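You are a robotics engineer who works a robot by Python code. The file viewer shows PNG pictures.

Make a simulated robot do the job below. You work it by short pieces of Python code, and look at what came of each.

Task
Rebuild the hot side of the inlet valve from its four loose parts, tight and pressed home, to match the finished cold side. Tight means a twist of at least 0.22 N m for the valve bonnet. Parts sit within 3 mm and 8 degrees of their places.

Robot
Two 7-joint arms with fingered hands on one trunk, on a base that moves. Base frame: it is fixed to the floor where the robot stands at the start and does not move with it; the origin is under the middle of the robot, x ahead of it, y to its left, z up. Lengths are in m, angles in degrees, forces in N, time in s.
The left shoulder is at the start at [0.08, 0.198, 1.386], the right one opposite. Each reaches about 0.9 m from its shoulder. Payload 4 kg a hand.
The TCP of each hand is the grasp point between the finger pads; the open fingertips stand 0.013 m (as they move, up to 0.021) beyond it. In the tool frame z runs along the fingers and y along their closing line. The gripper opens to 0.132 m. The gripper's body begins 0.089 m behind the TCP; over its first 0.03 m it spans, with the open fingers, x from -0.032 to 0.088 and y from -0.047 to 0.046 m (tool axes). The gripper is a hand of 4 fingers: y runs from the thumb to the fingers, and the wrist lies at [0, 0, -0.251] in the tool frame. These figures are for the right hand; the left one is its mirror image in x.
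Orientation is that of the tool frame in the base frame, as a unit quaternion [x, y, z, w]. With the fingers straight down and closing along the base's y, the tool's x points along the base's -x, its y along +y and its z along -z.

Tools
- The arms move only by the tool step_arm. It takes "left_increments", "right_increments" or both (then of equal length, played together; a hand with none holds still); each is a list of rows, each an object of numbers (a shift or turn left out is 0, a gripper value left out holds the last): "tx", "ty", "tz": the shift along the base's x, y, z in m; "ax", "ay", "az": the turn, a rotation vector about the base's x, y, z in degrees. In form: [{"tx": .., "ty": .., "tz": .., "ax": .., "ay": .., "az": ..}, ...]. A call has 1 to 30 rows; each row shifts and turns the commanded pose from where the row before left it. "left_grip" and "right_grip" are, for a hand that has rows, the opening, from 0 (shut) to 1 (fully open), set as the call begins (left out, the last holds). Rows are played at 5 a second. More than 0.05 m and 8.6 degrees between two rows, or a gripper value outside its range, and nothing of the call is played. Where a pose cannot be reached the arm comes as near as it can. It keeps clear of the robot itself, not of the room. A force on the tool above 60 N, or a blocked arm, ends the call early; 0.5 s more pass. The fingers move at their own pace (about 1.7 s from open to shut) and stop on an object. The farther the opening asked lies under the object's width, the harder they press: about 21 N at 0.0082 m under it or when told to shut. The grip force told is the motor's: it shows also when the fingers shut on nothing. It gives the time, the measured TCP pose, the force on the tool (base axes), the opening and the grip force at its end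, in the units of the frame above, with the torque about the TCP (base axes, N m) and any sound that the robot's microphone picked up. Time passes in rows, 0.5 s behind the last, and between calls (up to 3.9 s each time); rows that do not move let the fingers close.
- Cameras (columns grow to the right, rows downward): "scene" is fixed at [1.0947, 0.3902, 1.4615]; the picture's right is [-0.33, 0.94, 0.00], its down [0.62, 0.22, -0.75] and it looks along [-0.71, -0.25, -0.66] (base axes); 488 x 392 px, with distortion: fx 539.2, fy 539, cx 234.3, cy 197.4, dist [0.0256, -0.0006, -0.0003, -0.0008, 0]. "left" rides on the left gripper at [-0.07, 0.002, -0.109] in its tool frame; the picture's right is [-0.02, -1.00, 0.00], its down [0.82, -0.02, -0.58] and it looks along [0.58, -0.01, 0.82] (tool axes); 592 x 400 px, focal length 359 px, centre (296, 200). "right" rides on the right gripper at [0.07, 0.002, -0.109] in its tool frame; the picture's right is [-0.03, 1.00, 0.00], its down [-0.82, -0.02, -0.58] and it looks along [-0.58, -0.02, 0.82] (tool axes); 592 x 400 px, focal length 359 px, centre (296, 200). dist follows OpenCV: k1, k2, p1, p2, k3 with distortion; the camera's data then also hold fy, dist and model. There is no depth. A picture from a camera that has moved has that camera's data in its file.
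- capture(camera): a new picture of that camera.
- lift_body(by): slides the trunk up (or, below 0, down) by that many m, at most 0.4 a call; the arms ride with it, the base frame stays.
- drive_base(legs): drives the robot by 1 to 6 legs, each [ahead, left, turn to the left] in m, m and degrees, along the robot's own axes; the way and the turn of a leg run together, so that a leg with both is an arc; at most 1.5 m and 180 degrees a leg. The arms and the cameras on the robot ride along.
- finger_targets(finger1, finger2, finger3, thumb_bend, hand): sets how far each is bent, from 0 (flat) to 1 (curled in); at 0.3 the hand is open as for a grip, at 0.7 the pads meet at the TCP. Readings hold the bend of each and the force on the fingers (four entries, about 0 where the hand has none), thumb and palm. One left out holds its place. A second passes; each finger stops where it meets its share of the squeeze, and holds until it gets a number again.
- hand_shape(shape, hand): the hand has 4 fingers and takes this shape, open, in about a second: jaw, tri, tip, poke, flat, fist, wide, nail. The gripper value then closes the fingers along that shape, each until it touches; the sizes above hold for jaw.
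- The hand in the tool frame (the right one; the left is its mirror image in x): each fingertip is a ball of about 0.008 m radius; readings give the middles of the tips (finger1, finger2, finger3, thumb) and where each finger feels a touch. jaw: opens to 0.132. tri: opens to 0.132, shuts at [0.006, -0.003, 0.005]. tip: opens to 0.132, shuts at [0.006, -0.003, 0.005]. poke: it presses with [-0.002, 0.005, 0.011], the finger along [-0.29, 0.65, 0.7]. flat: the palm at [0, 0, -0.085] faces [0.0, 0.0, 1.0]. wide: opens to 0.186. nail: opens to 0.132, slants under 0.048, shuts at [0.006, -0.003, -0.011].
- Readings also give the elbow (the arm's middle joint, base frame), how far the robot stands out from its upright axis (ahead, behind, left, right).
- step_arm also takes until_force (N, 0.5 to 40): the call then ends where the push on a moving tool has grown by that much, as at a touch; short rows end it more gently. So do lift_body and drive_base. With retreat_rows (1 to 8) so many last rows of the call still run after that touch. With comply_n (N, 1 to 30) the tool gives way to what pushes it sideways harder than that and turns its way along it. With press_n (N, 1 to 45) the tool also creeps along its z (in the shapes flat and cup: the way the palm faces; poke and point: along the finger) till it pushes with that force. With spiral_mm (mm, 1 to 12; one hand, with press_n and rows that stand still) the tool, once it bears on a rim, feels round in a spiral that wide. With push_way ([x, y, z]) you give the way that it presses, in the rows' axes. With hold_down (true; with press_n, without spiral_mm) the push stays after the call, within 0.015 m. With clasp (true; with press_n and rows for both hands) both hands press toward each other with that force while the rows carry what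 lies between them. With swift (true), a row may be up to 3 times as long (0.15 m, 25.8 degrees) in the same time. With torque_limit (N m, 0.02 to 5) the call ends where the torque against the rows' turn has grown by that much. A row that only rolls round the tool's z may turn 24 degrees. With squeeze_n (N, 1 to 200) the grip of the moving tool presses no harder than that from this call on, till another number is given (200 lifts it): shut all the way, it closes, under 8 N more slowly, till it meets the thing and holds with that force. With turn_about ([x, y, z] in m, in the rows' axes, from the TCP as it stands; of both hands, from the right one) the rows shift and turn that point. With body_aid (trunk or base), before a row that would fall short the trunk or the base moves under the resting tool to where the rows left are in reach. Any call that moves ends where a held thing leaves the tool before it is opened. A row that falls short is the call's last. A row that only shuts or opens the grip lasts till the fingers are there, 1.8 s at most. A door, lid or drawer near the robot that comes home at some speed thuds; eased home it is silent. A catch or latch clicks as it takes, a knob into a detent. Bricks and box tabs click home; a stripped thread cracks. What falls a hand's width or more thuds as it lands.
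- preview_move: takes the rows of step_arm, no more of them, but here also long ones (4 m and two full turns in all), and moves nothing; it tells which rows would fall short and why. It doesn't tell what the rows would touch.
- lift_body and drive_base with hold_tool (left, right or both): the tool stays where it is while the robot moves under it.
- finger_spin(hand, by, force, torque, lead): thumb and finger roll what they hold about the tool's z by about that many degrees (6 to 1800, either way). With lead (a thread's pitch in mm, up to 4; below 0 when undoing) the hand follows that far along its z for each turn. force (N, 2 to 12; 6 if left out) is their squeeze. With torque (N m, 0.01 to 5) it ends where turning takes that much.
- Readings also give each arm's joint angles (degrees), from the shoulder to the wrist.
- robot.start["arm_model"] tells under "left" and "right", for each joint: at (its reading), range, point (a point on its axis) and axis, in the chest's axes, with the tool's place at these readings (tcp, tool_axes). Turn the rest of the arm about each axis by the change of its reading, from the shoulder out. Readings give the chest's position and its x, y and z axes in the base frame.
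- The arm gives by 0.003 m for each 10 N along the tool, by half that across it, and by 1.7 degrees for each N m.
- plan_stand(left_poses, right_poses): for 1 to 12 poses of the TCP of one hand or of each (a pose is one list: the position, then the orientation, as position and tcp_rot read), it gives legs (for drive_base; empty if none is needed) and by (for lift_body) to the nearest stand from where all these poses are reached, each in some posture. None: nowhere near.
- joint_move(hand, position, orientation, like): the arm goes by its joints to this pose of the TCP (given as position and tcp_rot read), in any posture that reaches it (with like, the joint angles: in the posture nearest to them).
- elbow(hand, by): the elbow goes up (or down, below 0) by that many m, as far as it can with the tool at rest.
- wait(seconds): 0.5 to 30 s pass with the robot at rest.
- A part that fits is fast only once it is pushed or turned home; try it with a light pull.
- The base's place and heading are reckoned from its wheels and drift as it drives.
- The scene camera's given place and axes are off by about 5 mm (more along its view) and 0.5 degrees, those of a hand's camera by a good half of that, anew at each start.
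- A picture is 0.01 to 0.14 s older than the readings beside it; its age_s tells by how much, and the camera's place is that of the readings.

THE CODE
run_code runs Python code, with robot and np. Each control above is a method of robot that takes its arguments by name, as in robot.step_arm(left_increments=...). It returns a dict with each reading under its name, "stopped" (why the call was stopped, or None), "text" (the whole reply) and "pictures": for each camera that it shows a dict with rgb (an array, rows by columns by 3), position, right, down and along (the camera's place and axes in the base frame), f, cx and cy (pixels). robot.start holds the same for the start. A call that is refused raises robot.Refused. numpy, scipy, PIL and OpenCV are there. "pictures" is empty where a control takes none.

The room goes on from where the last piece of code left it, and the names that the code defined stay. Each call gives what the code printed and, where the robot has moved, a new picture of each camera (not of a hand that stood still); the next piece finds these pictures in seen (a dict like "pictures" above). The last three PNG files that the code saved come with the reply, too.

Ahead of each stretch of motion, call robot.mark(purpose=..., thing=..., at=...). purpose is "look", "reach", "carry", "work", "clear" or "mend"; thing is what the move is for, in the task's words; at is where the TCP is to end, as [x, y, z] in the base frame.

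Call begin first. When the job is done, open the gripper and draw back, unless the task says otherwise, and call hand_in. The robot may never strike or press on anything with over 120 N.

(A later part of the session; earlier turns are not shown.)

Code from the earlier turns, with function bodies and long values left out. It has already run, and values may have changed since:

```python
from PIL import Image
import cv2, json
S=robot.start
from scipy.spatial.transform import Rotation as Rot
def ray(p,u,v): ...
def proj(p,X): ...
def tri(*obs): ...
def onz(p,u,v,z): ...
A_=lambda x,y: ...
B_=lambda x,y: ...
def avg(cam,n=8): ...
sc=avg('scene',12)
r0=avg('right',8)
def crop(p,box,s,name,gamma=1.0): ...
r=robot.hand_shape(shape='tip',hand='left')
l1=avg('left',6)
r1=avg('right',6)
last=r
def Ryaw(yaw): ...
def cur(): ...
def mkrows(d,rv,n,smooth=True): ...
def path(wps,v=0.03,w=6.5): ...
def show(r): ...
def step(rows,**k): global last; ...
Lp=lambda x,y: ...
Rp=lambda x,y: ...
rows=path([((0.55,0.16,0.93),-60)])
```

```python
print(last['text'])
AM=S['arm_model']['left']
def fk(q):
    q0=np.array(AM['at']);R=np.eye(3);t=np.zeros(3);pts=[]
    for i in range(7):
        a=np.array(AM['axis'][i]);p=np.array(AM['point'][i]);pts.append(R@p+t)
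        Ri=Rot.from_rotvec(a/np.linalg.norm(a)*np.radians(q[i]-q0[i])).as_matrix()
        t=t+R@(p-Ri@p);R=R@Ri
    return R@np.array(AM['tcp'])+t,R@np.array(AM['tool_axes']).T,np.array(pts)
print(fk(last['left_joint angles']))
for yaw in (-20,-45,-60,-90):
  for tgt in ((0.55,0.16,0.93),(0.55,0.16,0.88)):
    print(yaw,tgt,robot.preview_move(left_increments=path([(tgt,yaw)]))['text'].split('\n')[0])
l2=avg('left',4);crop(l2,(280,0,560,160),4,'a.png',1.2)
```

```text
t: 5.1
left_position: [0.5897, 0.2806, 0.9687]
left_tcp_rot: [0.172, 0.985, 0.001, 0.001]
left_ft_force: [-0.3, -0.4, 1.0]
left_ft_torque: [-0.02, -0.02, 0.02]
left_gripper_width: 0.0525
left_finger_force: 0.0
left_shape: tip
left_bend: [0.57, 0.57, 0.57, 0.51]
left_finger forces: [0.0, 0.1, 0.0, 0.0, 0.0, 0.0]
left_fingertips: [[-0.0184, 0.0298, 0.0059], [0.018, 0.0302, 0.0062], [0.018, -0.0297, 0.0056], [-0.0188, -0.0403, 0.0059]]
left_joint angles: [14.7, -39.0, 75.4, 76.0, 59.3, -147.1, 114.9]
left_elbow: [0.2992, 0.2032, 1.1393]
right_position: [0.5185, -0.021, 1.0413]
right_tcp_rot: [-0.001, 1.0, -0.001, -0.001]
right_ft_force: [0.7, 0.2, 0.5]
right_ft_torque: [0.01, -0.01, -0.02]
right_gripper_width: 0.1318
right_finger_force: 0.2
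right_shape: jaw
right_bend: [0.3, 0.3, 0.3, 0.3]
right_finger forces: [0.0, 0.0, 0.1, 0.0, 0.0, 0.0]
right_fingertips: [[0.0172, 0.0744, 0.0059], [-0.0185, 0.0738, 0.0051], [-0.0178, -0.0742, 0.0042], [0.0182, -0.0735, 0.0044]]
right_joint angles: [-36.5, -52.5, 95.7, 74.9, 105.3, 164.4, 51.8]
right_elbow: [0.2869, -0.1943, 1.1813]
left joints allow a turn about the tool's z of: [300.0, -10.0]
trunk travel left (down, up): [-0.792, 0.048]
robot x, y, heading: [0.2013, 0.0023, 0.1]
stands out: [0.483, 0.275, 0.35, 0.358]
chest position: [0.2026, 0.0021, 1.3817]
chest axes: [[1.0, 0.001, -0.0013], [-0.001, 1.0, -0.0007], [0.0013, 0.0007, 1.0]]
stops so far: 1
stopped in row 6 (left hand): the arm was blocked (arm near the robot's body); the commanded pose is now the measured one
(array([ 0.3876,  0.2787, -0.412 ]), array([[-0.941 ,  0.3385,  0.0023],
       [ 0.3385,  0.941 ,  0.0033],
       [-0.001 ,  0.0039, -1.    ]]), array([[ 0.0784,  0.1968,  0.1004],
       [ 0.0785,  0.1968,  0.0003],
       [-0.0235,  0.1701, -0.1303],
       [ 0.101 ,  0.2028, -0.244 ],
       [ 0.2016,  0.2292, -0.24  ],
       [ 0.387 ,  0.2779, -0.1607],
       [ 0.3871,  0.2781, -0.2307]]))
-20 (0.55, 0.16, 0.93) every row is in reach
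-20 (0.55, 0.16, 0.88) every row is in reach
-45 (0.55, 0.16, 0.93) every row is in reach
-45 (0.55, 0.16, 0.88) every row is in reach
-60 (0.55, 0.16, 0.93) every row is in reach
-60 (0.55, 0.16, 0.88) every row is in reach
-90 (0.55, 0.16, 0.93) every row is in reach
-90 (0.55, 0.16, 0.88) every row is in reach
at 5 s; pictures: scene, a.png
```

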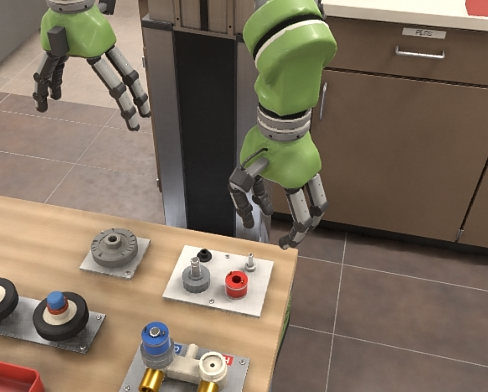

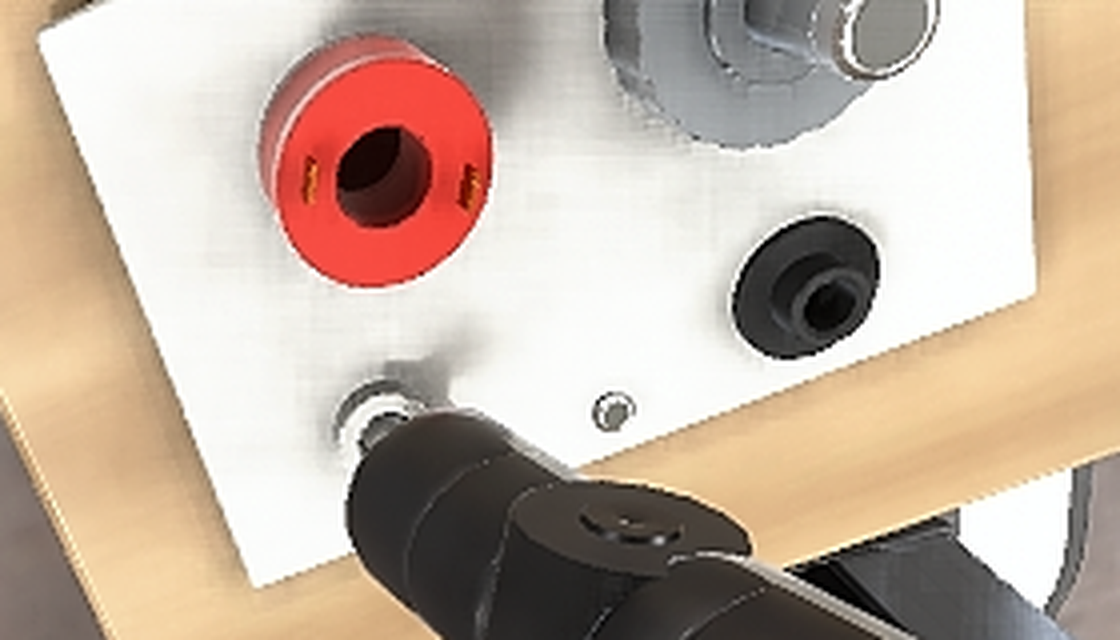

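```python
from scipy.optimize import least_squares
def ik(pos,yaw,q2,q0):
    tp=np.array(pos)-np.array(last['chest position']);Rt=Ryaw(yaw)
    def f(x):
        q=np.r_[x[0],q2,x[1:]];p,R,_=fk(q)
        return np.r_[(p-tp)*10,(Rot.from_matrix(R)*Rt.inv()).as_rotvec()]
    s=least_squares(f,np.delete(q0,1));return np.r_[s.x[0],q2,s.x[1:]],s.cost
q0=np.array(last['left_joint angles'])
for pos,yaw in (((0.5897,0.2806,0.9687),-20),((0.55,0.16,0.93),-60),((0.545,0.15,0.82),-60),((0.75,0.24,0.85),-60),((0.75,0.24,0.95),-60)):
    print(pos)
    for q2 in (-50,-39,-25,-10,5,20):
        q,c=ik(pos,yaw,q2,q0);P=fk(q)[2]
        print('  ',np.round(q),round(c,5),P[2],P[3])
```

```text
(0.5897, 0.2806, 0.9687)
   [  15.  -50.   94.   60.   48. -132.  103.] 0.0 [-0.0457  0.164  -0.1078] [ 0.0927  0.2006 -0.2026]
   [  15.  -39.   75.   76.   59. -147.  115.] 0.0 [-0.0235  0.1699 -0.1303] [ 0.1009  0.2028 -0.244 ]
   [  15.  -25.   51.   94.   90. -180.  145.] 8e-05 [ 0.0101  0.1787 -0.1519] [ 0.1133  0.2061 -0.2865]
   [  15.  -10.   16.  122.   90. -180.  145.] 0.01125 [ 0.0505  0.1894 -0.1651] [ 0.1009  0.2028 -0.3287]
   [  15.    5.  -16.  140.   90. -180.  145.] 0.01627 [ 0.0928  0.2006 -0.1669] [ 0.0968  0.2018 -0.3386]
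   [  15.   20.  -44.  152.   90. -180.  145.] 0.00957 [ 0.1342  0.2116 -0.1574] [ 0.0991  0.2024 -0.3253]
(0.55, 0.16, 0.93)
   [  -8.  -50.   72.   84.   50. -134.   88.] 0.0 [-0.0487  0.2153 -0.1077] [ 0.0473  0.2015 -0.2495]
   [  -8.  -39.   55.   96.   59. -147.   97.] 0.0 [-0.0259  0.2121 -0.1303] [ 0.0542  0.2006 -0.2818]
   [  -8.  -25.   32.  111.   76. -166.  114.] 0.0 [ 0.0084  0.2071 -0.1519] [ 0.0649  0.199  -0.3139]
   [  -8.  -10.    2.  130.   90. -180.  128.] 0.00118 [ 0.0498  0.2011 -0.165 ] [ 0.0625  0.1994 -0.3363]
   [  -8.    5.  -28.  145.   90. -180.  128.] 0.00111 [ 0.0931  0.1948 -0.1669] [ 0.0623  0.1994 -0.3358]
   [  -8.   20.  -57.  155.   75. -165.  114.] 0.0 [ 0.1355  0.1886 -0.1574] [ 0.0647  0.199  -0.3135]
(0.545, 0.15, 0.82)
   [ -11.  -50.   72.   64.   32. -103.   73.] 0.0 [-0.0478  0.2204 -0.1077] [ 0.0461  0.203  -0.2505]
   [ -11.  -39.   50.   82.   37. -113.   78.] 0.0 [-0.0252  0.2162 -0.1303] [ 0.0411  0.204  -0.2882]
   [ -11.  -25.   24.  100.   42. -122.   83.] 0.0 [ 0.0089  0.2099 -0.1519] [ 0.0405  0.2041 -0.3206]
   [ -11.  -10.   -5.  117.  135. -233.  175.] 0.0 [ 0.05    0.2022 -0.165 ] [ 0.0414  0.204  -0.3366]
   [ -11.    5.  -35.  131.  136. -235.  177.] 0.0 [ 0.093   0.1942 -0.1669] [ 0.0409  0.2041 -0.3303]
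   [ -11.   20.  -66.  141.   39. -116.   79.] 0.0 [ 0.1351  0.1864 -0.1574] [ 0.0405  0.2041 -0.2997]
(0.75, 0.24, 0.85)
   [  5. -50. 104.  19.  13. -49.  38.] 0.20725 [-0.0495  0.1857 -0.1078] [ 0.1071  0.1994 -0.1769]
   [  5. -39.  97.  19.  16. -61.  41.] 0.11925 [-0.0266  0.1877 -0.1303] [ 0.1341  0.2018 -0.1892]
   [  5. -25.  87.  19.  21. -76.  46.] 0.04745 [ 0.008   0.1907 -0.1519] [ 0.1722  0.2051 -0.2001]
   [  5. -10.  74.  19.  27. -90.  52.] 0.00843 [ 0.0496  0.1944 -0.1651] [ 0.2156  0.2089 -0.2066]
   [   5.    5.   44.   42.  144. -249.  169.] 0.0 [ 0.0932  0.1982 -0.1669] [ 0.2427  0.2113 -0.2505]
   [   5.   20.    6.   73.  137. -237.  162.] 0.0 [ 0.1359  0.2019 -0.1574] [ 0.2415  0.2112 -0.2925]
(0.75, 0.24, 0.95)
   [  5. -50. 117.  19.  20. -71.  45.] 0.12212 [-0.0495  0.1857 -0.1078] [ 0.1184  0.2004 -0.141 ]
   [  5. -39. 109.  19.  23. -82.  48.] 0.07304 [-0.0266  0.1877 -0.1303] [ 0.143   0.2025 -0.1529]
   [  5. -25.  99.  19.  29. -96.  54.] 0.02811 [ 0.008   0.1907 -0.1519] [ 0.1787  0.2057 -0.164 ]
   [   5.  -10.   86.   19.   36. -110.   61.] 0.003 [ 0.0496  0.1943 -0.1651] [ 0.2206  0.2093 -0.1707]
   [   5.    5.   47.   56.  127. -221.  152.] 0.0 [ 0.0932  0.1982 -0.1669] [ 0.2474  0.2117 -0.2415]
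   [   5.   20.   13.   82.  114. -205.  139.] 0.0 [ 0.1359  0.2019 -0.1574] [ 0.2573  0.2126 -0.2784]
at 5 s; pictures: none, as the robot has not moved
```

```python
rows=path([((0.535,0.166,0.89),-45)],v=0.014)
print(len(rows),robot.preview_move(left_increments=rows)['text'])
step(rows,left_grip=0.22);
```

```text
11 every row is in reach
left fingertips at the last pose, as now bent (base frame): [[0.565, 0.17, 0.884], [0.539, 0.196, 0.884], [0.504, 0.16, 0.884], [0.527, 0.133, 0.884]]
t 8.0 stopped None
 pos [0.5351, 0.1651, 0.8887] yaw/tilt [-44.922   -0.2994   0.1243] F [0.2, 0.5, -0.7] T [0.02, -0.02, 0.01]
 w 0.0288 grip 0.1 ff [0.1, 0.1, 0.0, 0.0, 0.0, 0.0] bend [0.61, 0.61, 0.61, 0.61]
 tips [[-0.018, 0.0221, 0.0066], [0.0184, 0.0221, 0.0062], [0.0186, -0.0217, 0.0056], [-0.018, -0.0232, 0.0047]]
 q [-8.0, -42.6, 52.5, 95.2, 48.4, -132.6, 101.6]
 > left joints allow a turn about the tool's z of: [290.0, -80.0]
 > stops so far: 1
at 8 s; pictures: scene, left
```

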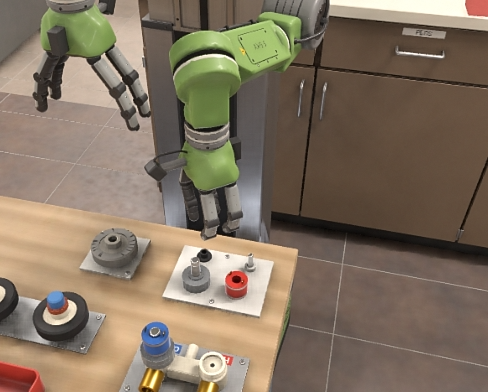

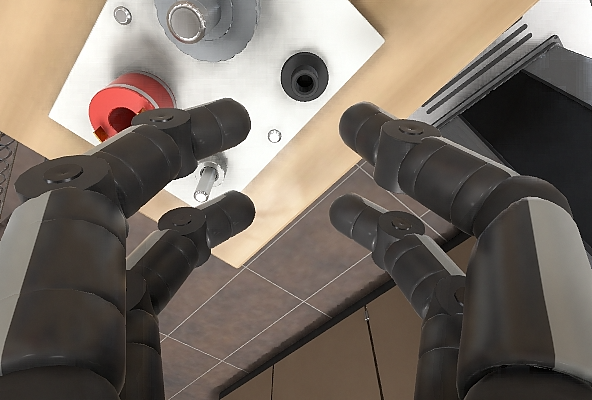

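```python
l3=avg('left',6); st3=last
def toolpts(st,P):
    return np.array(st['left_position'])+Rot.from_quat(st['left_tcp_rot']).apply(P)
def overlay(p,box,s,name,curves=(),pts=(),gamma=1.0):
    a=p['rgb']
    if gamma!=1: a=(255*(a/255.)**gamma).astype(np.uint8)
    im=Image.fromarray(a).crop(box);im=np.array(im.resize((im.width*s,im.height*s),Image.BICUBIC))
    T=lambda uv:((np.atleast_2d(uv)+0.5-np.array(box[:2]))*s-0.5)
    for c in curves: cv2.polylines(im,[np.round(T(c)*16).astype(np.int32)],False,(0,255,0),1,cv2.LINE_AA,4)
    for q in pts:
        x,y=T(q)[0];cv2.drawMarker(im,(int(round(x)),int(round(y))),(255,0,255),cv2.MARKER_CROSS,10,1)
    Image.fromarray(im).save(name)
def sph(p,C,r):
    d=C-p['position'];L=np.linalg.norm(d);d=d/L;a=np.cross(d,[0.3,0.5,0.1]);a/=np.linalg.norm(a);b=np.cross(d,a)
    t=np.linspace(0,2*np.pi,80)[:,None];rr=r*np.sqrt(1-r*r/L/L)
    return proj(p,C-d*r*r/L+rr*(a*np.cos(t)+b*np.sin(t)))
def circ(C,r,n=80):
    t=np.linspace(0,2*np.pi,n);return np.array(C)+np.stack([r*np.cos(t),r*np.sin(t),0*t],1)
tips=toolpts(last,np.array(last['left_fingertips']))
overlay(l3,(180,40,420,250),5,'a.png',[sph(l3,c,0.008) for c in tips],gamma=0.7)
crop(l3,(260,35,350,150),9,'b.png',0.6)
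crop(l3,(40,0,290,215),5,'c.png',1.2)
```

```text
at 8 s; pictures: a.png, b.png, c.png
```

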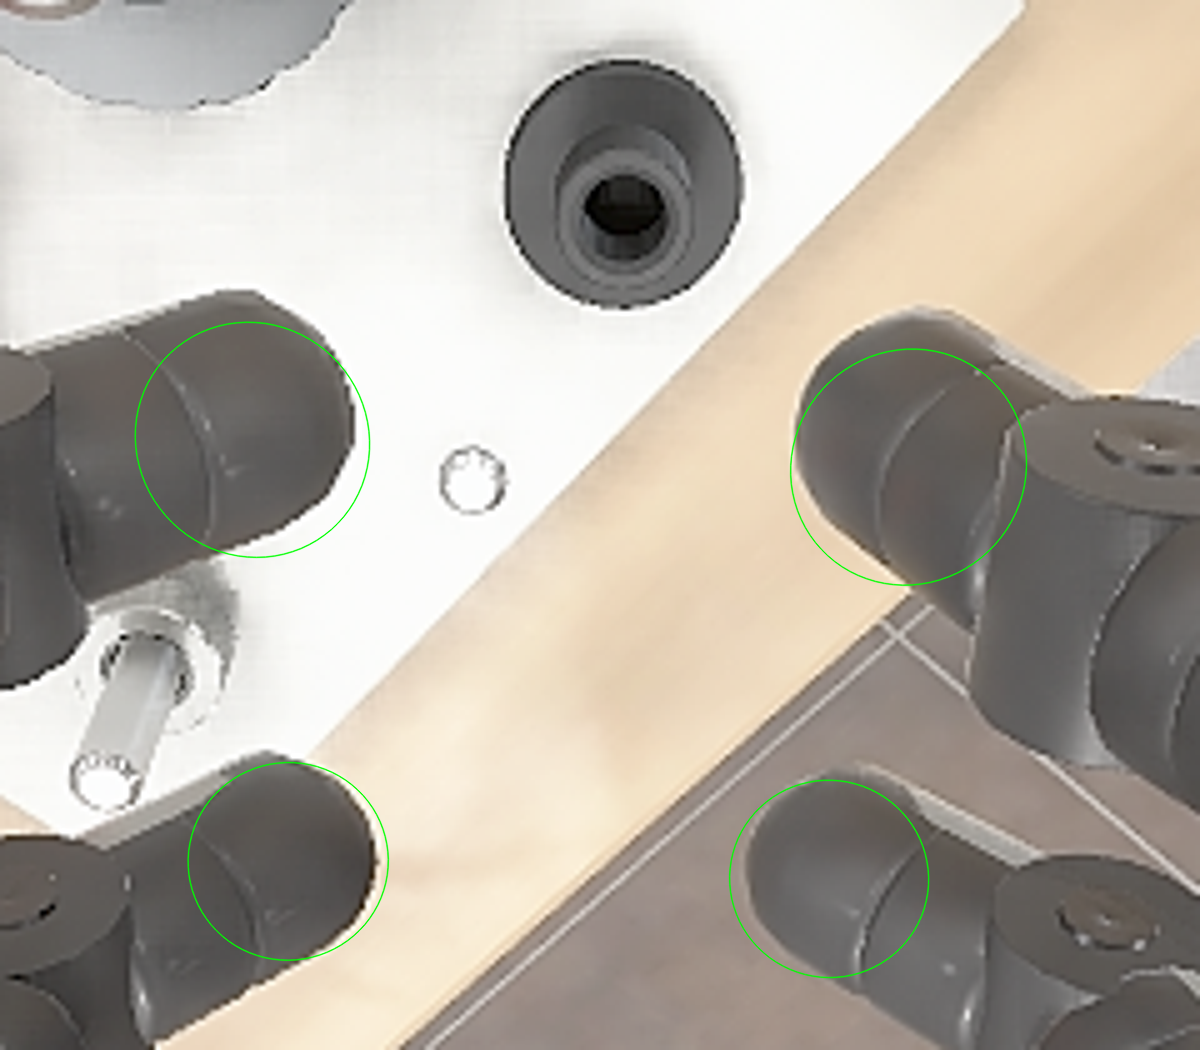

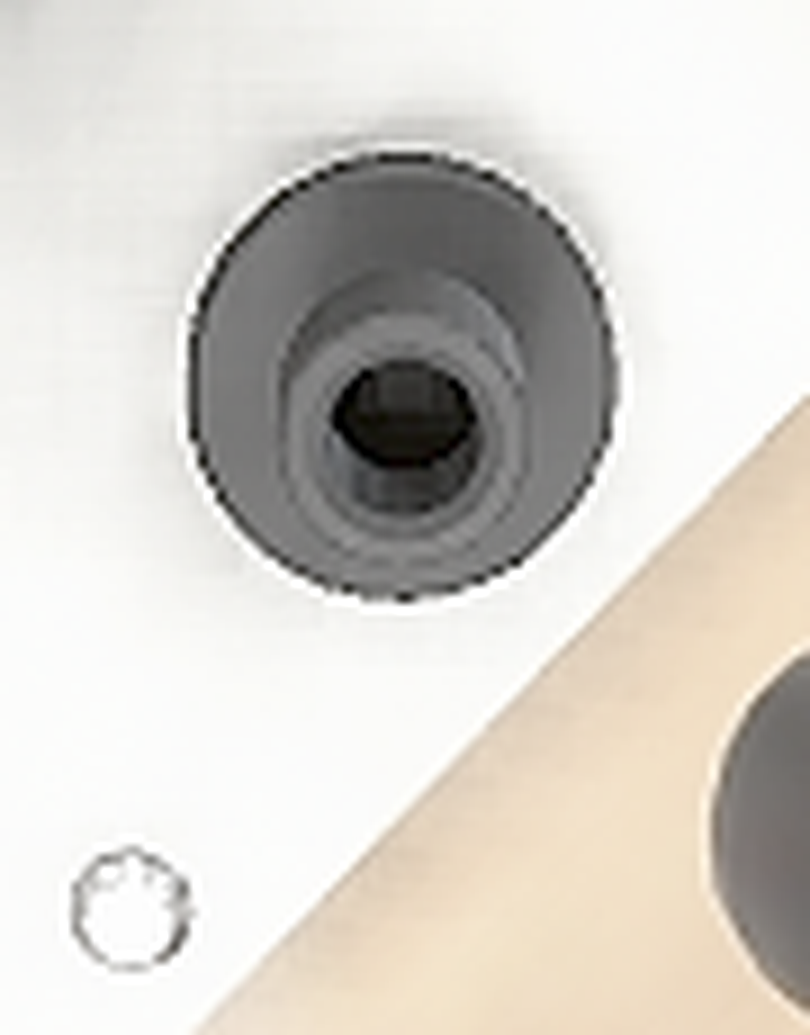

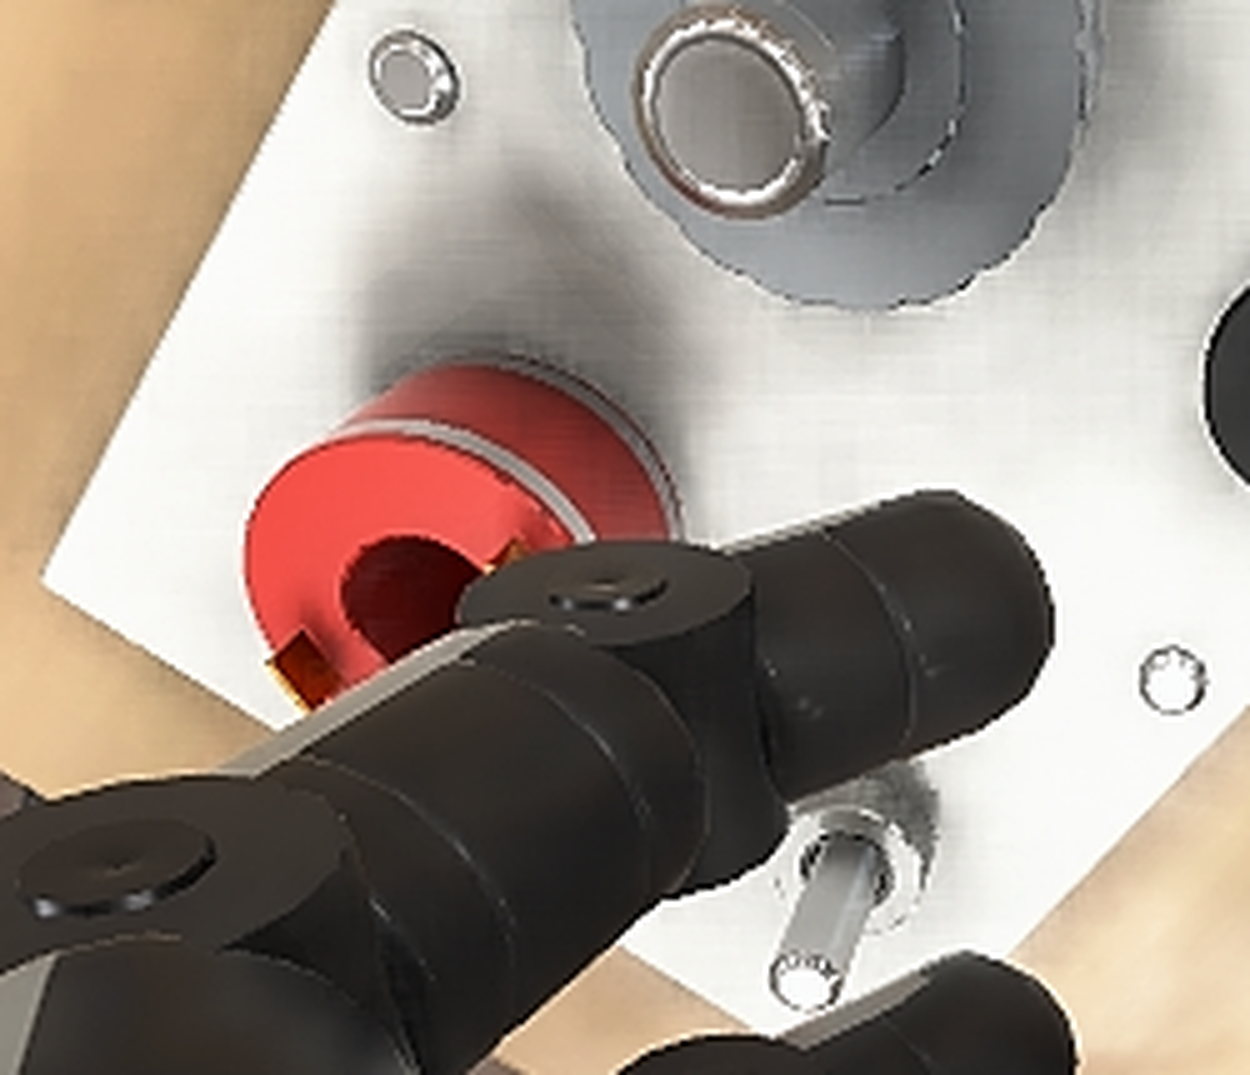

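```python
def cp(box,s): return lambda x,y:(box[0]+(x+.5)/s-.5,box[1]+(y+.5)/s-.5)
V={'l1':l1,'l2':l2,'l3':l3,'r0':r0,'r1':r1,'sc':sc}
c_l1=cp((365,10),5);c_l2=cp((280,0),4);c_3a=cp((180,40),5);c_3b=cp((260,35),9);c_3c=cp((40,0),5);c_r1=cp((425,20),6);c_r0=cp((380,200),5);c_s=cp((110,230),6)
OBS={
'sA':{'l1':c_l1(470,722),'l2':c_l2(613,411),'l3':c_3a(473,480),'r1':c_r1(655,162),'sc':c_s(703,158)},
'sB':{'l1':c_l1(595,164),'l3':c_3c(414,77),'sc':c_s(608,428),'r0':c_r0(413,372)},
'c1':{'l2':c_l2(1036,294),'l3':c_3a(1025,5),'r1':c_r1(135,158),'r0':c_r0(154,100),'sc':c_s(449,91)},
'c3':{'l1':c_l1(42,787),'l2':c_l2(255,587),'sc':c_s(983,190)},
'c4':{'l1':c_l1(85,131),'l2':c_l2(38,38),'l3':c_3c(42,583),'sc':c_s(898,522)},
'c2':{'l1':c_l1(1130,66),'r1':c_r1(55,823),'r0':c_r0(128,417),'sc':c_s(315,400)},
'bon':{'l1':c_l1(955,465),'l2':c_l2(888,22),'l3':c_3c(730,112),'r0':c_r0(373,461),'sc':c_s(512,180)},
'dia':{'l2':c_l2(828,307),'l3':c_3b(405,437),'r1':c_r1(422,275),'r0':c_r0(330,183),'sc':c_s(565,128)},
'plg':{'l1':c_l1(295,742),'l3':c_3a(105,780),'sc':c_s(846,149)},
'cold':{'r0':c_r0(316,912),'sc':c_s(270,608)},
'ps':{'r0':c_r0(118,733),'sc':c_s(100,945)},
}
TIP=[('l3',tips[0],c_3a(243,412)),('l3',tips[1],c_3a(281,855)),('l3',tips[2],c_3a(838,872)),('l3',tips[3],c_3a(912,435))]
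def adj(p,m,w=None):
    M=np.stack([p['right'],p['down'],p['along']],1);U,_,Vt=np.linalg.svd(M);M=U@Vt
    q=dict(p);pos=p['position']+M@m[:3];M=M@Rot.from_rotvec(m[3:]).as_matrix()
    if w is not None: pos=pos+w[:3];M=Rot.from_rotvec(w[3:]).as_matrix()@M
    q.update(position=pos,right=M[:,0],down=M[:,1],along=M[:,2]);return q
def BA(tipsig=2.0):
    global CAM,PT,VA
    vn=list(V);pn=list(OBS);d=np.radians
    X0=np.array([tri(*[(V[v],*uv) for v,uv in OBS[n].items()])[0] for n in pn])
    sm=np.r_[[.003]*3,[d(.3)]*3,[.003]*3,[d(.3)]*3,[.005,.005,.008],[d(.5)]*3]
    sv=np.concatenate([np.r_[.003,.003,.0005,d(.1),d(.1),d(.3)] if v=='r0' else np.r_[[.0004]*3,[d(.1)]*3] for v in vn])
    def un(x):
        m=(x[:18]*sm).reshape(3,6);w=(x[18:18+len(sv)]*sv).reshape(-1,6);X=X0+x[18+len(sv):].reshape(-1,3)*.001
        return m,{v:adj(V[v],m['lrs'.index(v[0])],w[i]) for i,v in enumerate(vn)},X
    def f(x):
        m,va,X=un(x);r=[x[:18+len(sv)]]
        for i,n in enumerate(pn):
            for v,uv in OBS[n].items(): r.append((proj(va[v],X[i])[0]-uv)/0.5)
        for v,P,uv in TIP: r.append((proj(va[v],P)[0]-uv)/tipsig)
        return np.concatenate(r)
    s=least_squares(f,np.zeros(18+len(sv)+X0.size),loss='soft_l1',f_scale=2)
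    m,VA,X=un(s.x);CAM=m;PT=dict(zip(pn,X))
    cov=np.linalg.inv(s.jac.T@s.jac);sd=np.sqrt(np.diag(cov))
    print('cost',s.cost,'n',len(s.fun)-len(s.x));print('mm',m[:,:3]*1000,'\ndeg',np.degrees(m[:,3:]),'\nsd',sd[:3]*3,sd[3:6]*.3)
    for i,n in enumerate(pn): print(n,X[i],sd[18+len(sv)+3*i:][:3].round(1),[(v,np.round(proj(VA[v],X[i])[0]-uv,1).tolist()) for v,uv in OBS[n].items()])
    print([np.round(proj(VA[v],P)[0]-uv,1).tolist() for v,P,uv in TIP])
BA(2.0);BA(50)
```

```text
cost 14.950029522805151 n 59
mm [[-0.1     1.66    2.2177]
 [-1.2548 -2.7833  3.6165]
 [ 1.6518 -0.1161 -3.7212]] 
deg [[ 0.23    0.0091  0.1395]
 [ 0.0549 -0.104  -0.0557]
 [-0.1262  0.5406  0.0315]] 
sd [0.7232 0.8305 1.4319] [0.2311 0.1686 0.1851]
sA [0.5273 0.1889 0.8048] [0.6 0.7 1.5] [('l1', [-0.1, 0.2]), ('l2', [0.2, 0.1]), ('l3', [-0.2, -0.0]), ('r1', [-0.1, -0.0]), ('sc', [0.2, 0.2])]
sB [0.6219 0.1969 0.8047] [0.8 0.8 1.3] [('l1', [-0.1, -0.1]), ('l3', [0.2, 0.0]), ('sc', [0.2, 0.1]), ('r0', [-0.1, 0.7])]
c1 [0.525  0.1118 0.8038] [0.7 0.7 1.6] [('l2', [-0.4, -0.2]), ('l3', [0.2, -0.1]), ('r1', [-0.1, -0.2]), ('r0', [0.2, 0.4]), ('sc', [-0.0, -0.4])]
c3 [0.5122 0.2643 0.8042] [1.4 0.8 2.4] [('l1', [0.0, -0.3]), ('l2', [0.1, 0.2]), ('sc', [0.1, -0.1])]
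c4 [0.6239 0.2742 0.8033] [0.8 0.8 1.3] [('l1', [-0.0, 0.5]), ('l2', [-0.2, -0.4]), ('l3', [0.0, -0.1]), ('sc', [0.2, -0.2])]
c2 [0.6371 0.122  0.8039] [0.8 0.8 1.5] [('l1', [0.1, -0.2]), ('r1', [0.2, -0.2]), ('r0', [0.1, -0.2]), ('sc', [-0.2, -0.3])]
bon [0.5948 0.1612 0.8568] [0.6 0.6 1.3] [('l1', [-0.2, -0.0]), ('l2', [0.1, 0.3]), ('l3', [-0.2, -0.1]), ('r0', [-0.3, -0.0]), ('sc', [-0.3, -0.1])]
dia [0.5401 0.1532 0.8164] [0.6 0.6 1.5] [('l2', [0.5, -0.1]), ('l3', [-0.1, 0.3]), ('r1', [0.0, 0.3]), ('r0', [0.1, -0.7]), ('sc', [0.0, 0.5])]
plg [0.5388 0.2323 0.8354] [0.6 0.7 1.3] [('l1', [0.0, 0.1]), ('l3', [-0.0, 0.1]), ('sc', [-0.2, 0.3])]
cold [0.7477 0.1701 0.8859] [1.4 1.1 1.6] [('r0', [0.1, -0.0]), ('sc', [-0.1, -0.0])]
ps [0.7898 0.1411 0.804 ] [1.5 1.3 1.8] [('r0', [-0.0, 0.0]), ('sc', [0.0, 0.0])]
[[0.9, 1.1], [0.8, -1.4], [-1.0, -1.5], [0.1, 1.6]]
cost 12.31267344504203 n 59
mm [[-1.199   1.8098 -0.7436]
 [-1.7669 -0.8194  2.5262]
 [ 1.7196 -0.3605 -7.9267]] 
deg [[ 0.2045  0.1131  0.088 ]
 [-0.0282 -0.0679 -0.0676]
 [-0.0934  0.4981 -0.0078]] 
sd [1.5124 2.1318 2.1016] [0.2443 0.1897 0.2005]
sA [0.5288 0.1888 0.8068] [1.4 1.4 2.9] [('l1', [-0.1, 0.2]), ('l2', [0.2, 0.1]), ('l3', [-0.2, -0.1]), ('r1', [-0.1, -0.1]), ('sc', [0.2, 0.2])]
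sB [0.6236 0.197  0.8066] [1.7 1.5 2.8] [('l1', [-0.1, -0.1]), ('l3', [0.2, 0.0]), ('sc', [0.2, 0.1]), ('r0', [-0.1, 0.6])]
c1 [0.5266 0.1115 0.8058] [1.5 1.6 2.9] [('l2', [-0.4, -0.1]), ('l3', [0.1, -0.0]), ('r1', [-0.2, -0.2]), ('r0', [0.2, 0.4]), ('sc', [-0.1, -0.4])]
c3 [0.5134 0.2644 0.806 ] [1.8 1.3 3.5] [('l1', [0.0, -0.3]), ('l2', [0.1, 0.2]), ('sc', [0.1, -0.1])]
c4 [0.6255 0.2745 0.8052] [1.7 1.4 2.8] [('l1', [0.0, 0.5]), ('l2', [-0.2, -0.4]), ('l3', [0.0, -0.1]), ('sc', [0.3, -0.2])]
c2 [0.6389 0.1219 0.8059] [1.9 1.7 2.9] [('l1', [0.1, -0.2]), ('r1', [0.1, -0.1]), ('r0', [0.1, -0.2]), ('sc', [-0.2, -0.2])]
bon [0.5965 0.1611 0.8588] [1.6 1.5 2.6] [('l1', [-0.2, -0.1]), ('l2', [0.1, 0.3]), ('l3', [-0.1, -0.0]), ('r0', [-0.3, 0.0]), ('sc', [-0.3, -0.1])]
dia [0.5416 0.1531 0.8183] [1.5 1.5 2.8] [('l2', [0.5, -0.1]), ('l3', [-0.1, 0.3]), ('r1', [0.0, 0.3]), ('r0', [0.1, -0.7]), ('sc', [-0.0, 0.5])]
plg [0.5403 0.2324 0.8375] [1.4 1.3 2.8] [('l1', [0.0, 0.1]), ('l3', [-0.0, 0.0]), ('sc', [-0.1, 0.3])]
cold [0.7498 0.1703 0.8881] [2.3 1.8 2.7] [('r0', [0.1, -0.0]), ('sc', [-0.1, -0.0])]
ps [0.792  0.1413 0.8061] [2.6 2.  3. ] [('r0', [-0.0, 0.0]), ('sc', [0.0, 0.0])]
[[5.4, 2.0], [4.3, -2.3], [0.3, -2.5], [1.5, 2.5]]
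at 8 s; pictures: none, as the robot has not moved
```

```python
import io,contextlib
with contextlib.redirect_stdout(io.StringIO()): BA(2.0)
def fitcirc(obs,x0,fixz=None):
    def f(x):
        z=x[2] if fixz is None else fixz
        return np.array([np.linalg.norm(onz(p,*uv,z)[:2]-x[:2])-x[3] for p,uv in obs]+[0 if fixz is None else x[2]-fixz])*1000
    s=least_squares(f,x0);return s.x,np.round(np.std(s.fun),2)
D=PT['dia']
def cs(p,c,L): return [proj(p,circ([c[0],c[1],z],r)) for z,r in L]
Ld=[(0.804,0.012),(0.8065,0.012),(0.8065,0.0063),(0.8164,0.0063),(0.8164,0.0045)]
overlay(VA['l3'],(272,42,338,112),12,'a.png',cs(VA['l3'],D,Ld),gamma=0.5)
overlay(VA['l2'],(455,47,508,97),16,'b.png',cs(VA['l2'],D,Ld),gamma=0.5)
overlay(VA['sc'],(190,240,220,270),28,'c.png',cs(VA['sc'],D,Ld),gamma=0.5)
```

```text
at 8 s; pictures: a.png, b.png, c.png
```

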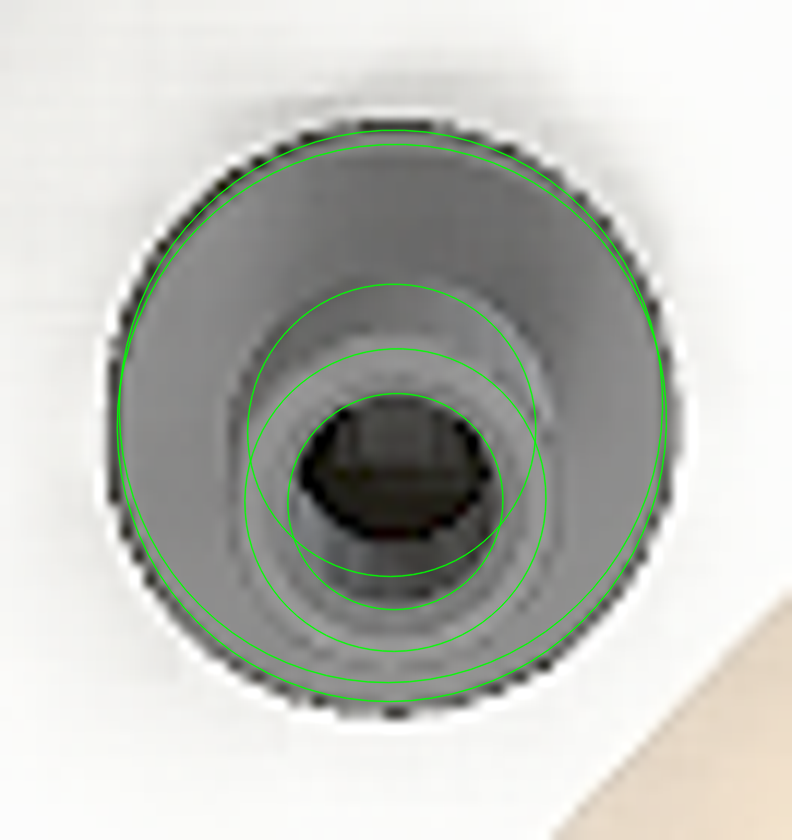

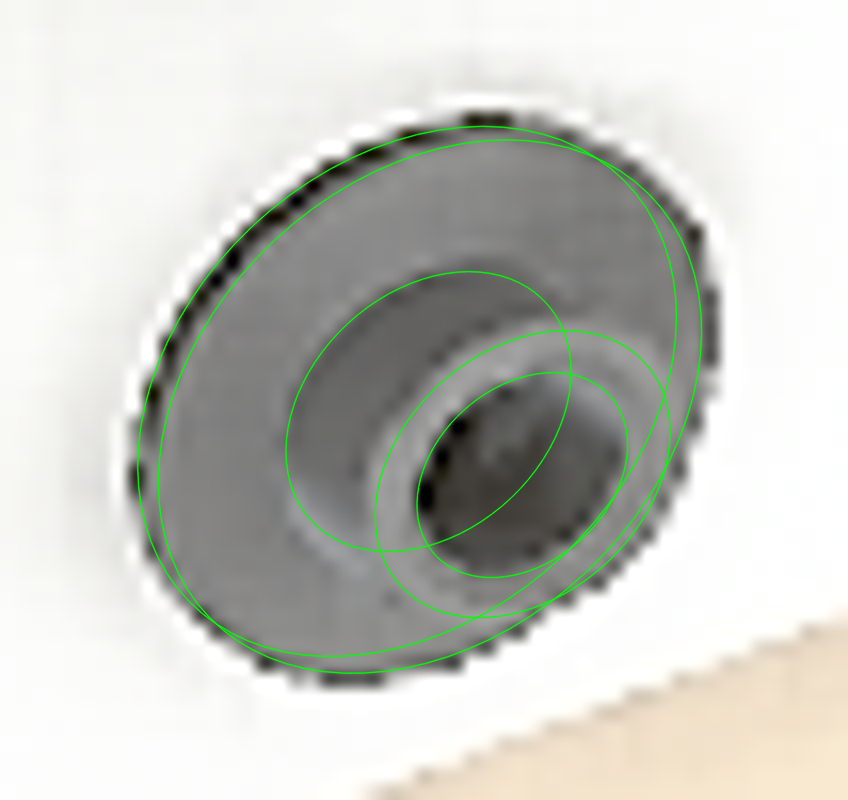

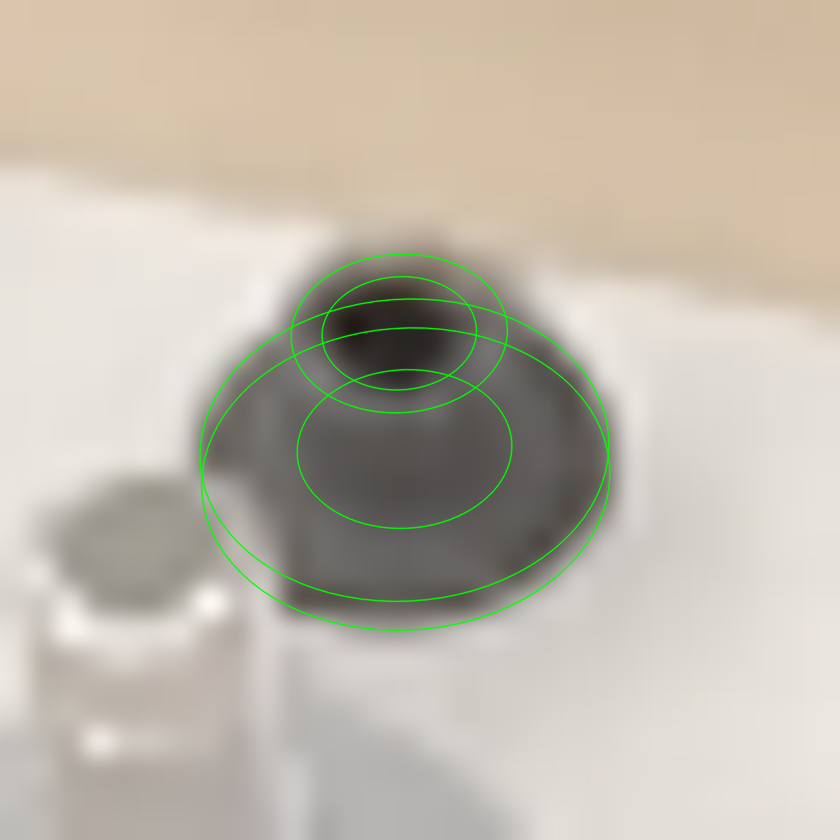

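```python
c_sb=cp((130,315),9)
rim=[(625,440),(745,330),(865,425),(750,545),(660,360),(835,365),(835,505),(660,510)]
for z in (0.84,0.845,0.85):
    print(z,fitcirc([(VA['sc'],c_sb(*p)) for p in rim],[0.745,0.24,z,0.016],fixz=z), onz(VA['sc'],*c_sb(742,452),z-0.004))
# table axis direction
ax=PT['c4']-PT['c2'];print(ax/np.linalg.norm(ax))
H=fitcirc([(VA['sc'],c_sb(*p)) for p in rim],[0.745,0.24,z,0.016],fixz=0.843)[0]
overlay(VA['sc'],(190,345,235,392),20,'a.png',cs(VA['sc'],H,[(0.843,0.017),(0.843,0.0135),(0.839,0.0135),(0.839,0.0025)]),gamma=2.2)
C=PT['cold']
overlay(VA['sc'],(132,316,182,376),16,'b.png',cs(VA['sc'],C,[(0.886,0.006),(0.833,0.021),(0.849,0.021),(0.88,0.017)]),gamma=1)
overlay(VA['r0'],(405,305,495,395),10,'c.png',cs(VA['r0'],C,[(0.886,0.006),(0.833,0.021),(0.849,0.021),(0.88,0.017)])+cs(VA['r0'],H,[(0.843,0.017),(0.843,0.0135)]),gamma=1)
```

```text
0.84 (array([0.7399, 0.2443, 0.84  , 0.0173]), np.float64(0.23)) [0.7405 0.2439 0.836 ]
0.845 (array([0.7428, 0.2454, 0.845 , 0.0171]), np.float64(0.22)) [0.7433 0.2451 0.841 ]
0.85 (array([0.7456, 0.2466, 0.85  , 0.017 ]), np.float64(0.22)) [0.7462 0.2463 0.846 ]
[-0.0863  0.9963 -0.0039]
at 8 s; pictures: a.png, b.png, c.png
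```

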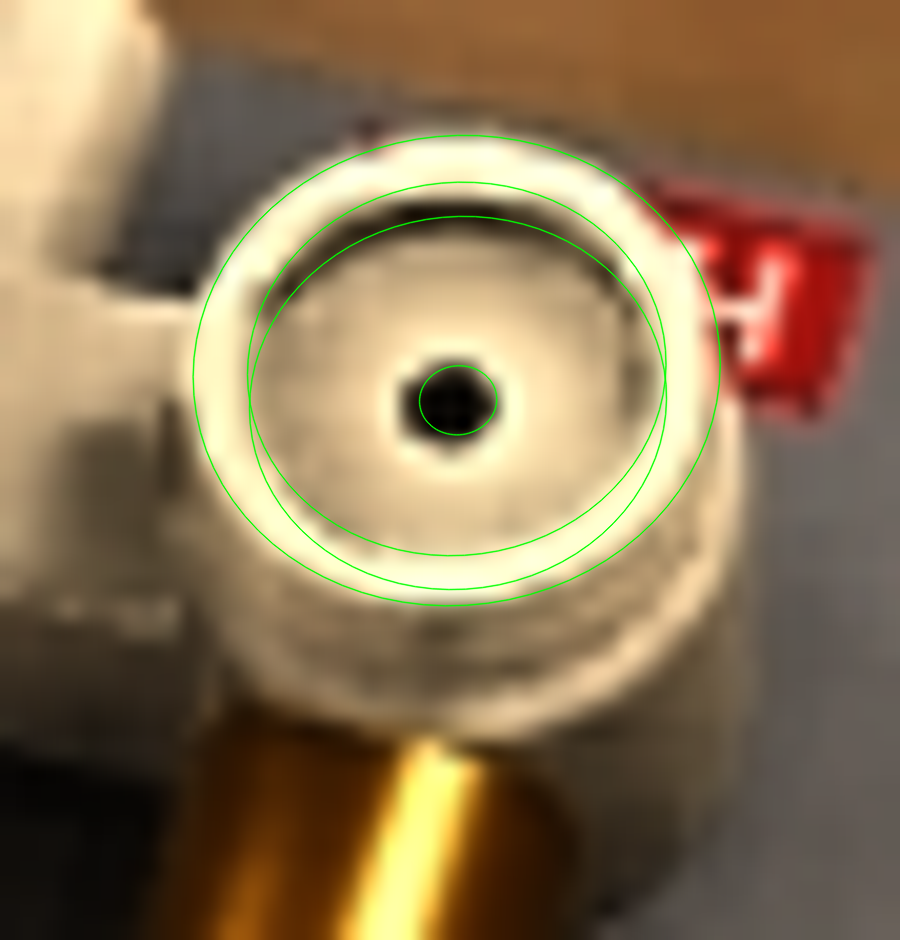

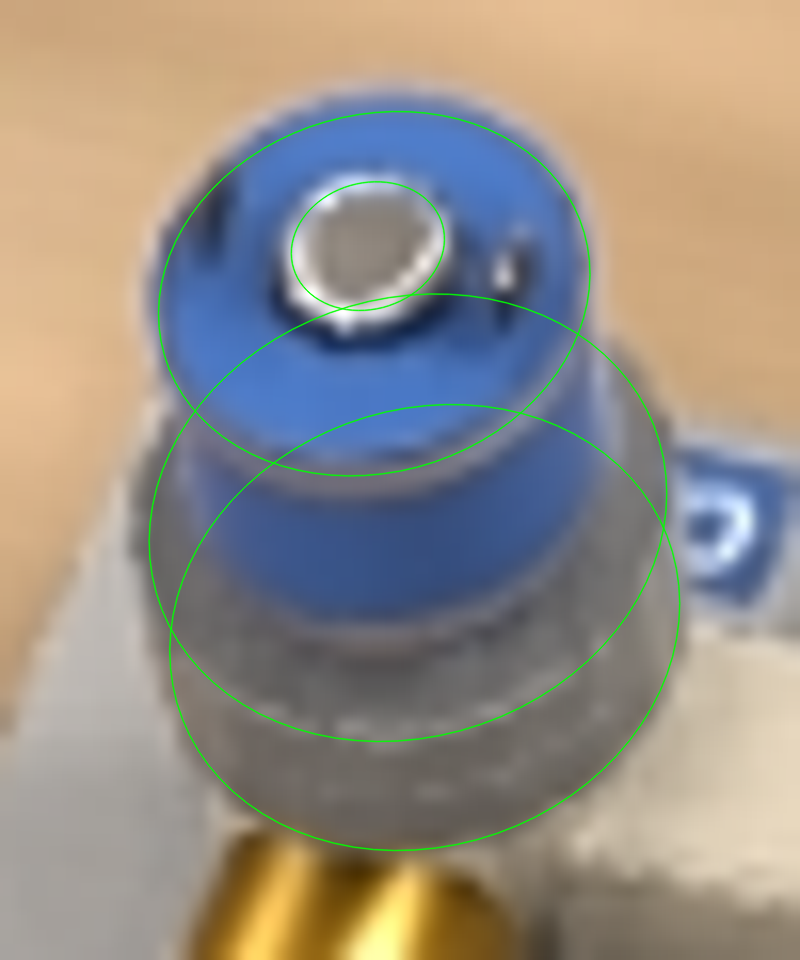

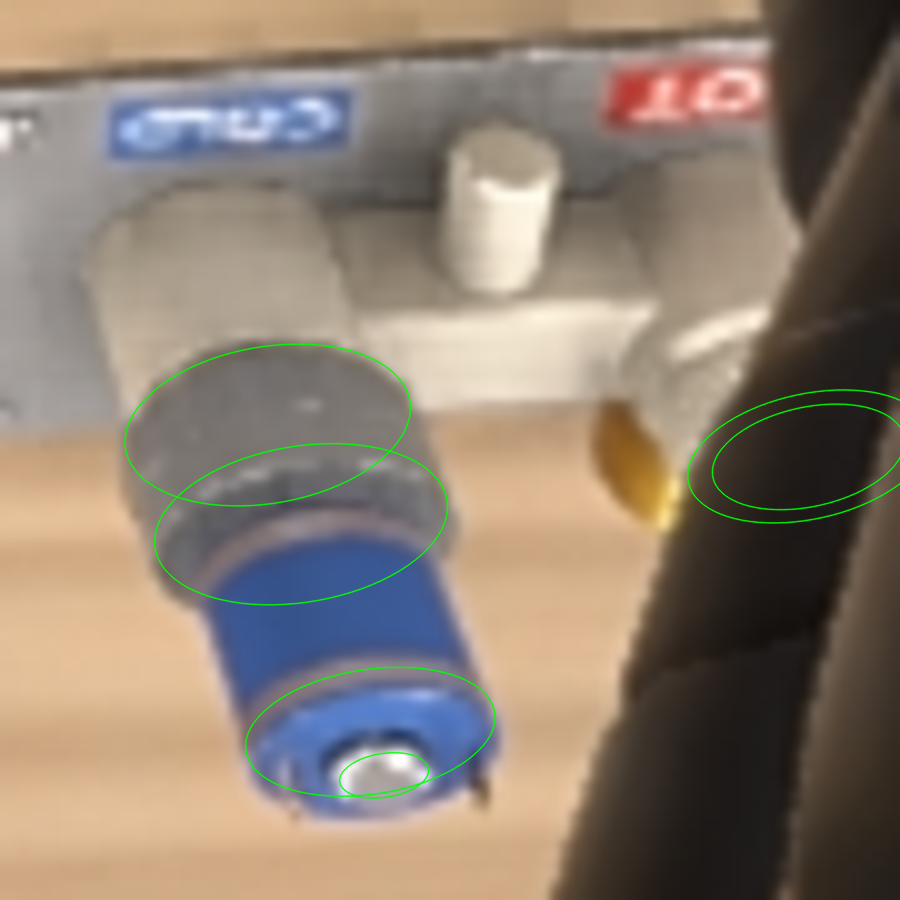

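```python
def totool(st,P): return Rot.from_quat(st['left_tcp_rot']).inv().apply(np.array(P)-np.array(st['left_position']))
def ontool(p,st,u,v,axis,val):
    o,d=ray(p,u,v);o2=totool(st,o);d2=totool(st,o+d)-o2
    return o2+d2*(val-o2[axis])/d2[axis]
for x in (-0.026,-0.028,-0.030):
    print(x,[ontool(VA['l3'],st3,*uv,0,x) for uv in [(162,117),(63,174),(410,129)]])
for x in (0.010,0.008):
    print(x,[ontool(VA['l3'],st3,*uv,0,x) for uv in [(181,220),(401,223),(459,297)]])
overlay(VA['l3'],(0,80,300,400),3,'a.png',gamma=0.55)
overlay(VA['l3'],(300,80,592,400),3,'b.png',gamma=0.55)
s3=avg('scene',6);crop(s3,(130,120,280,300),6,'c.png',0.8)
```

```text
-0.026 [array([-0.026 ,  0.0388, -0.0086]), array([-0.026 ,  0.0505, -0.0413]), array([-0.026 , -0.0331, -0.0134])]
-0.028 [array([-0.028 ,  0.037 , -0.0134]), array([-0.028 ,  0.0481, -0.0446]), array([-0.028 , -0.0315, -0.018 ])]
-0.03 [array([-0.03  ,  0.0352, -0.0182]), array([-0.03  ,  0.0457, -0.0478]), array([-0.03  , -0.0299, -0.0225])]
0.01 [array([ 0.01  ,  0.0382, -0.0117]), array([ 0.01  , -0.038 , -0.0113]), array([ 0.01  , -0.0462, -0.0435])]
0.008 [array([ 0.008 ,  0.0372, -0.0142]), array([ 0.008 , -0.037 , -0.0138]), array([ 0.008 , -0.045 , -0.0452])]
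at 8 s; pictures: a.png, b.png, c.png
```

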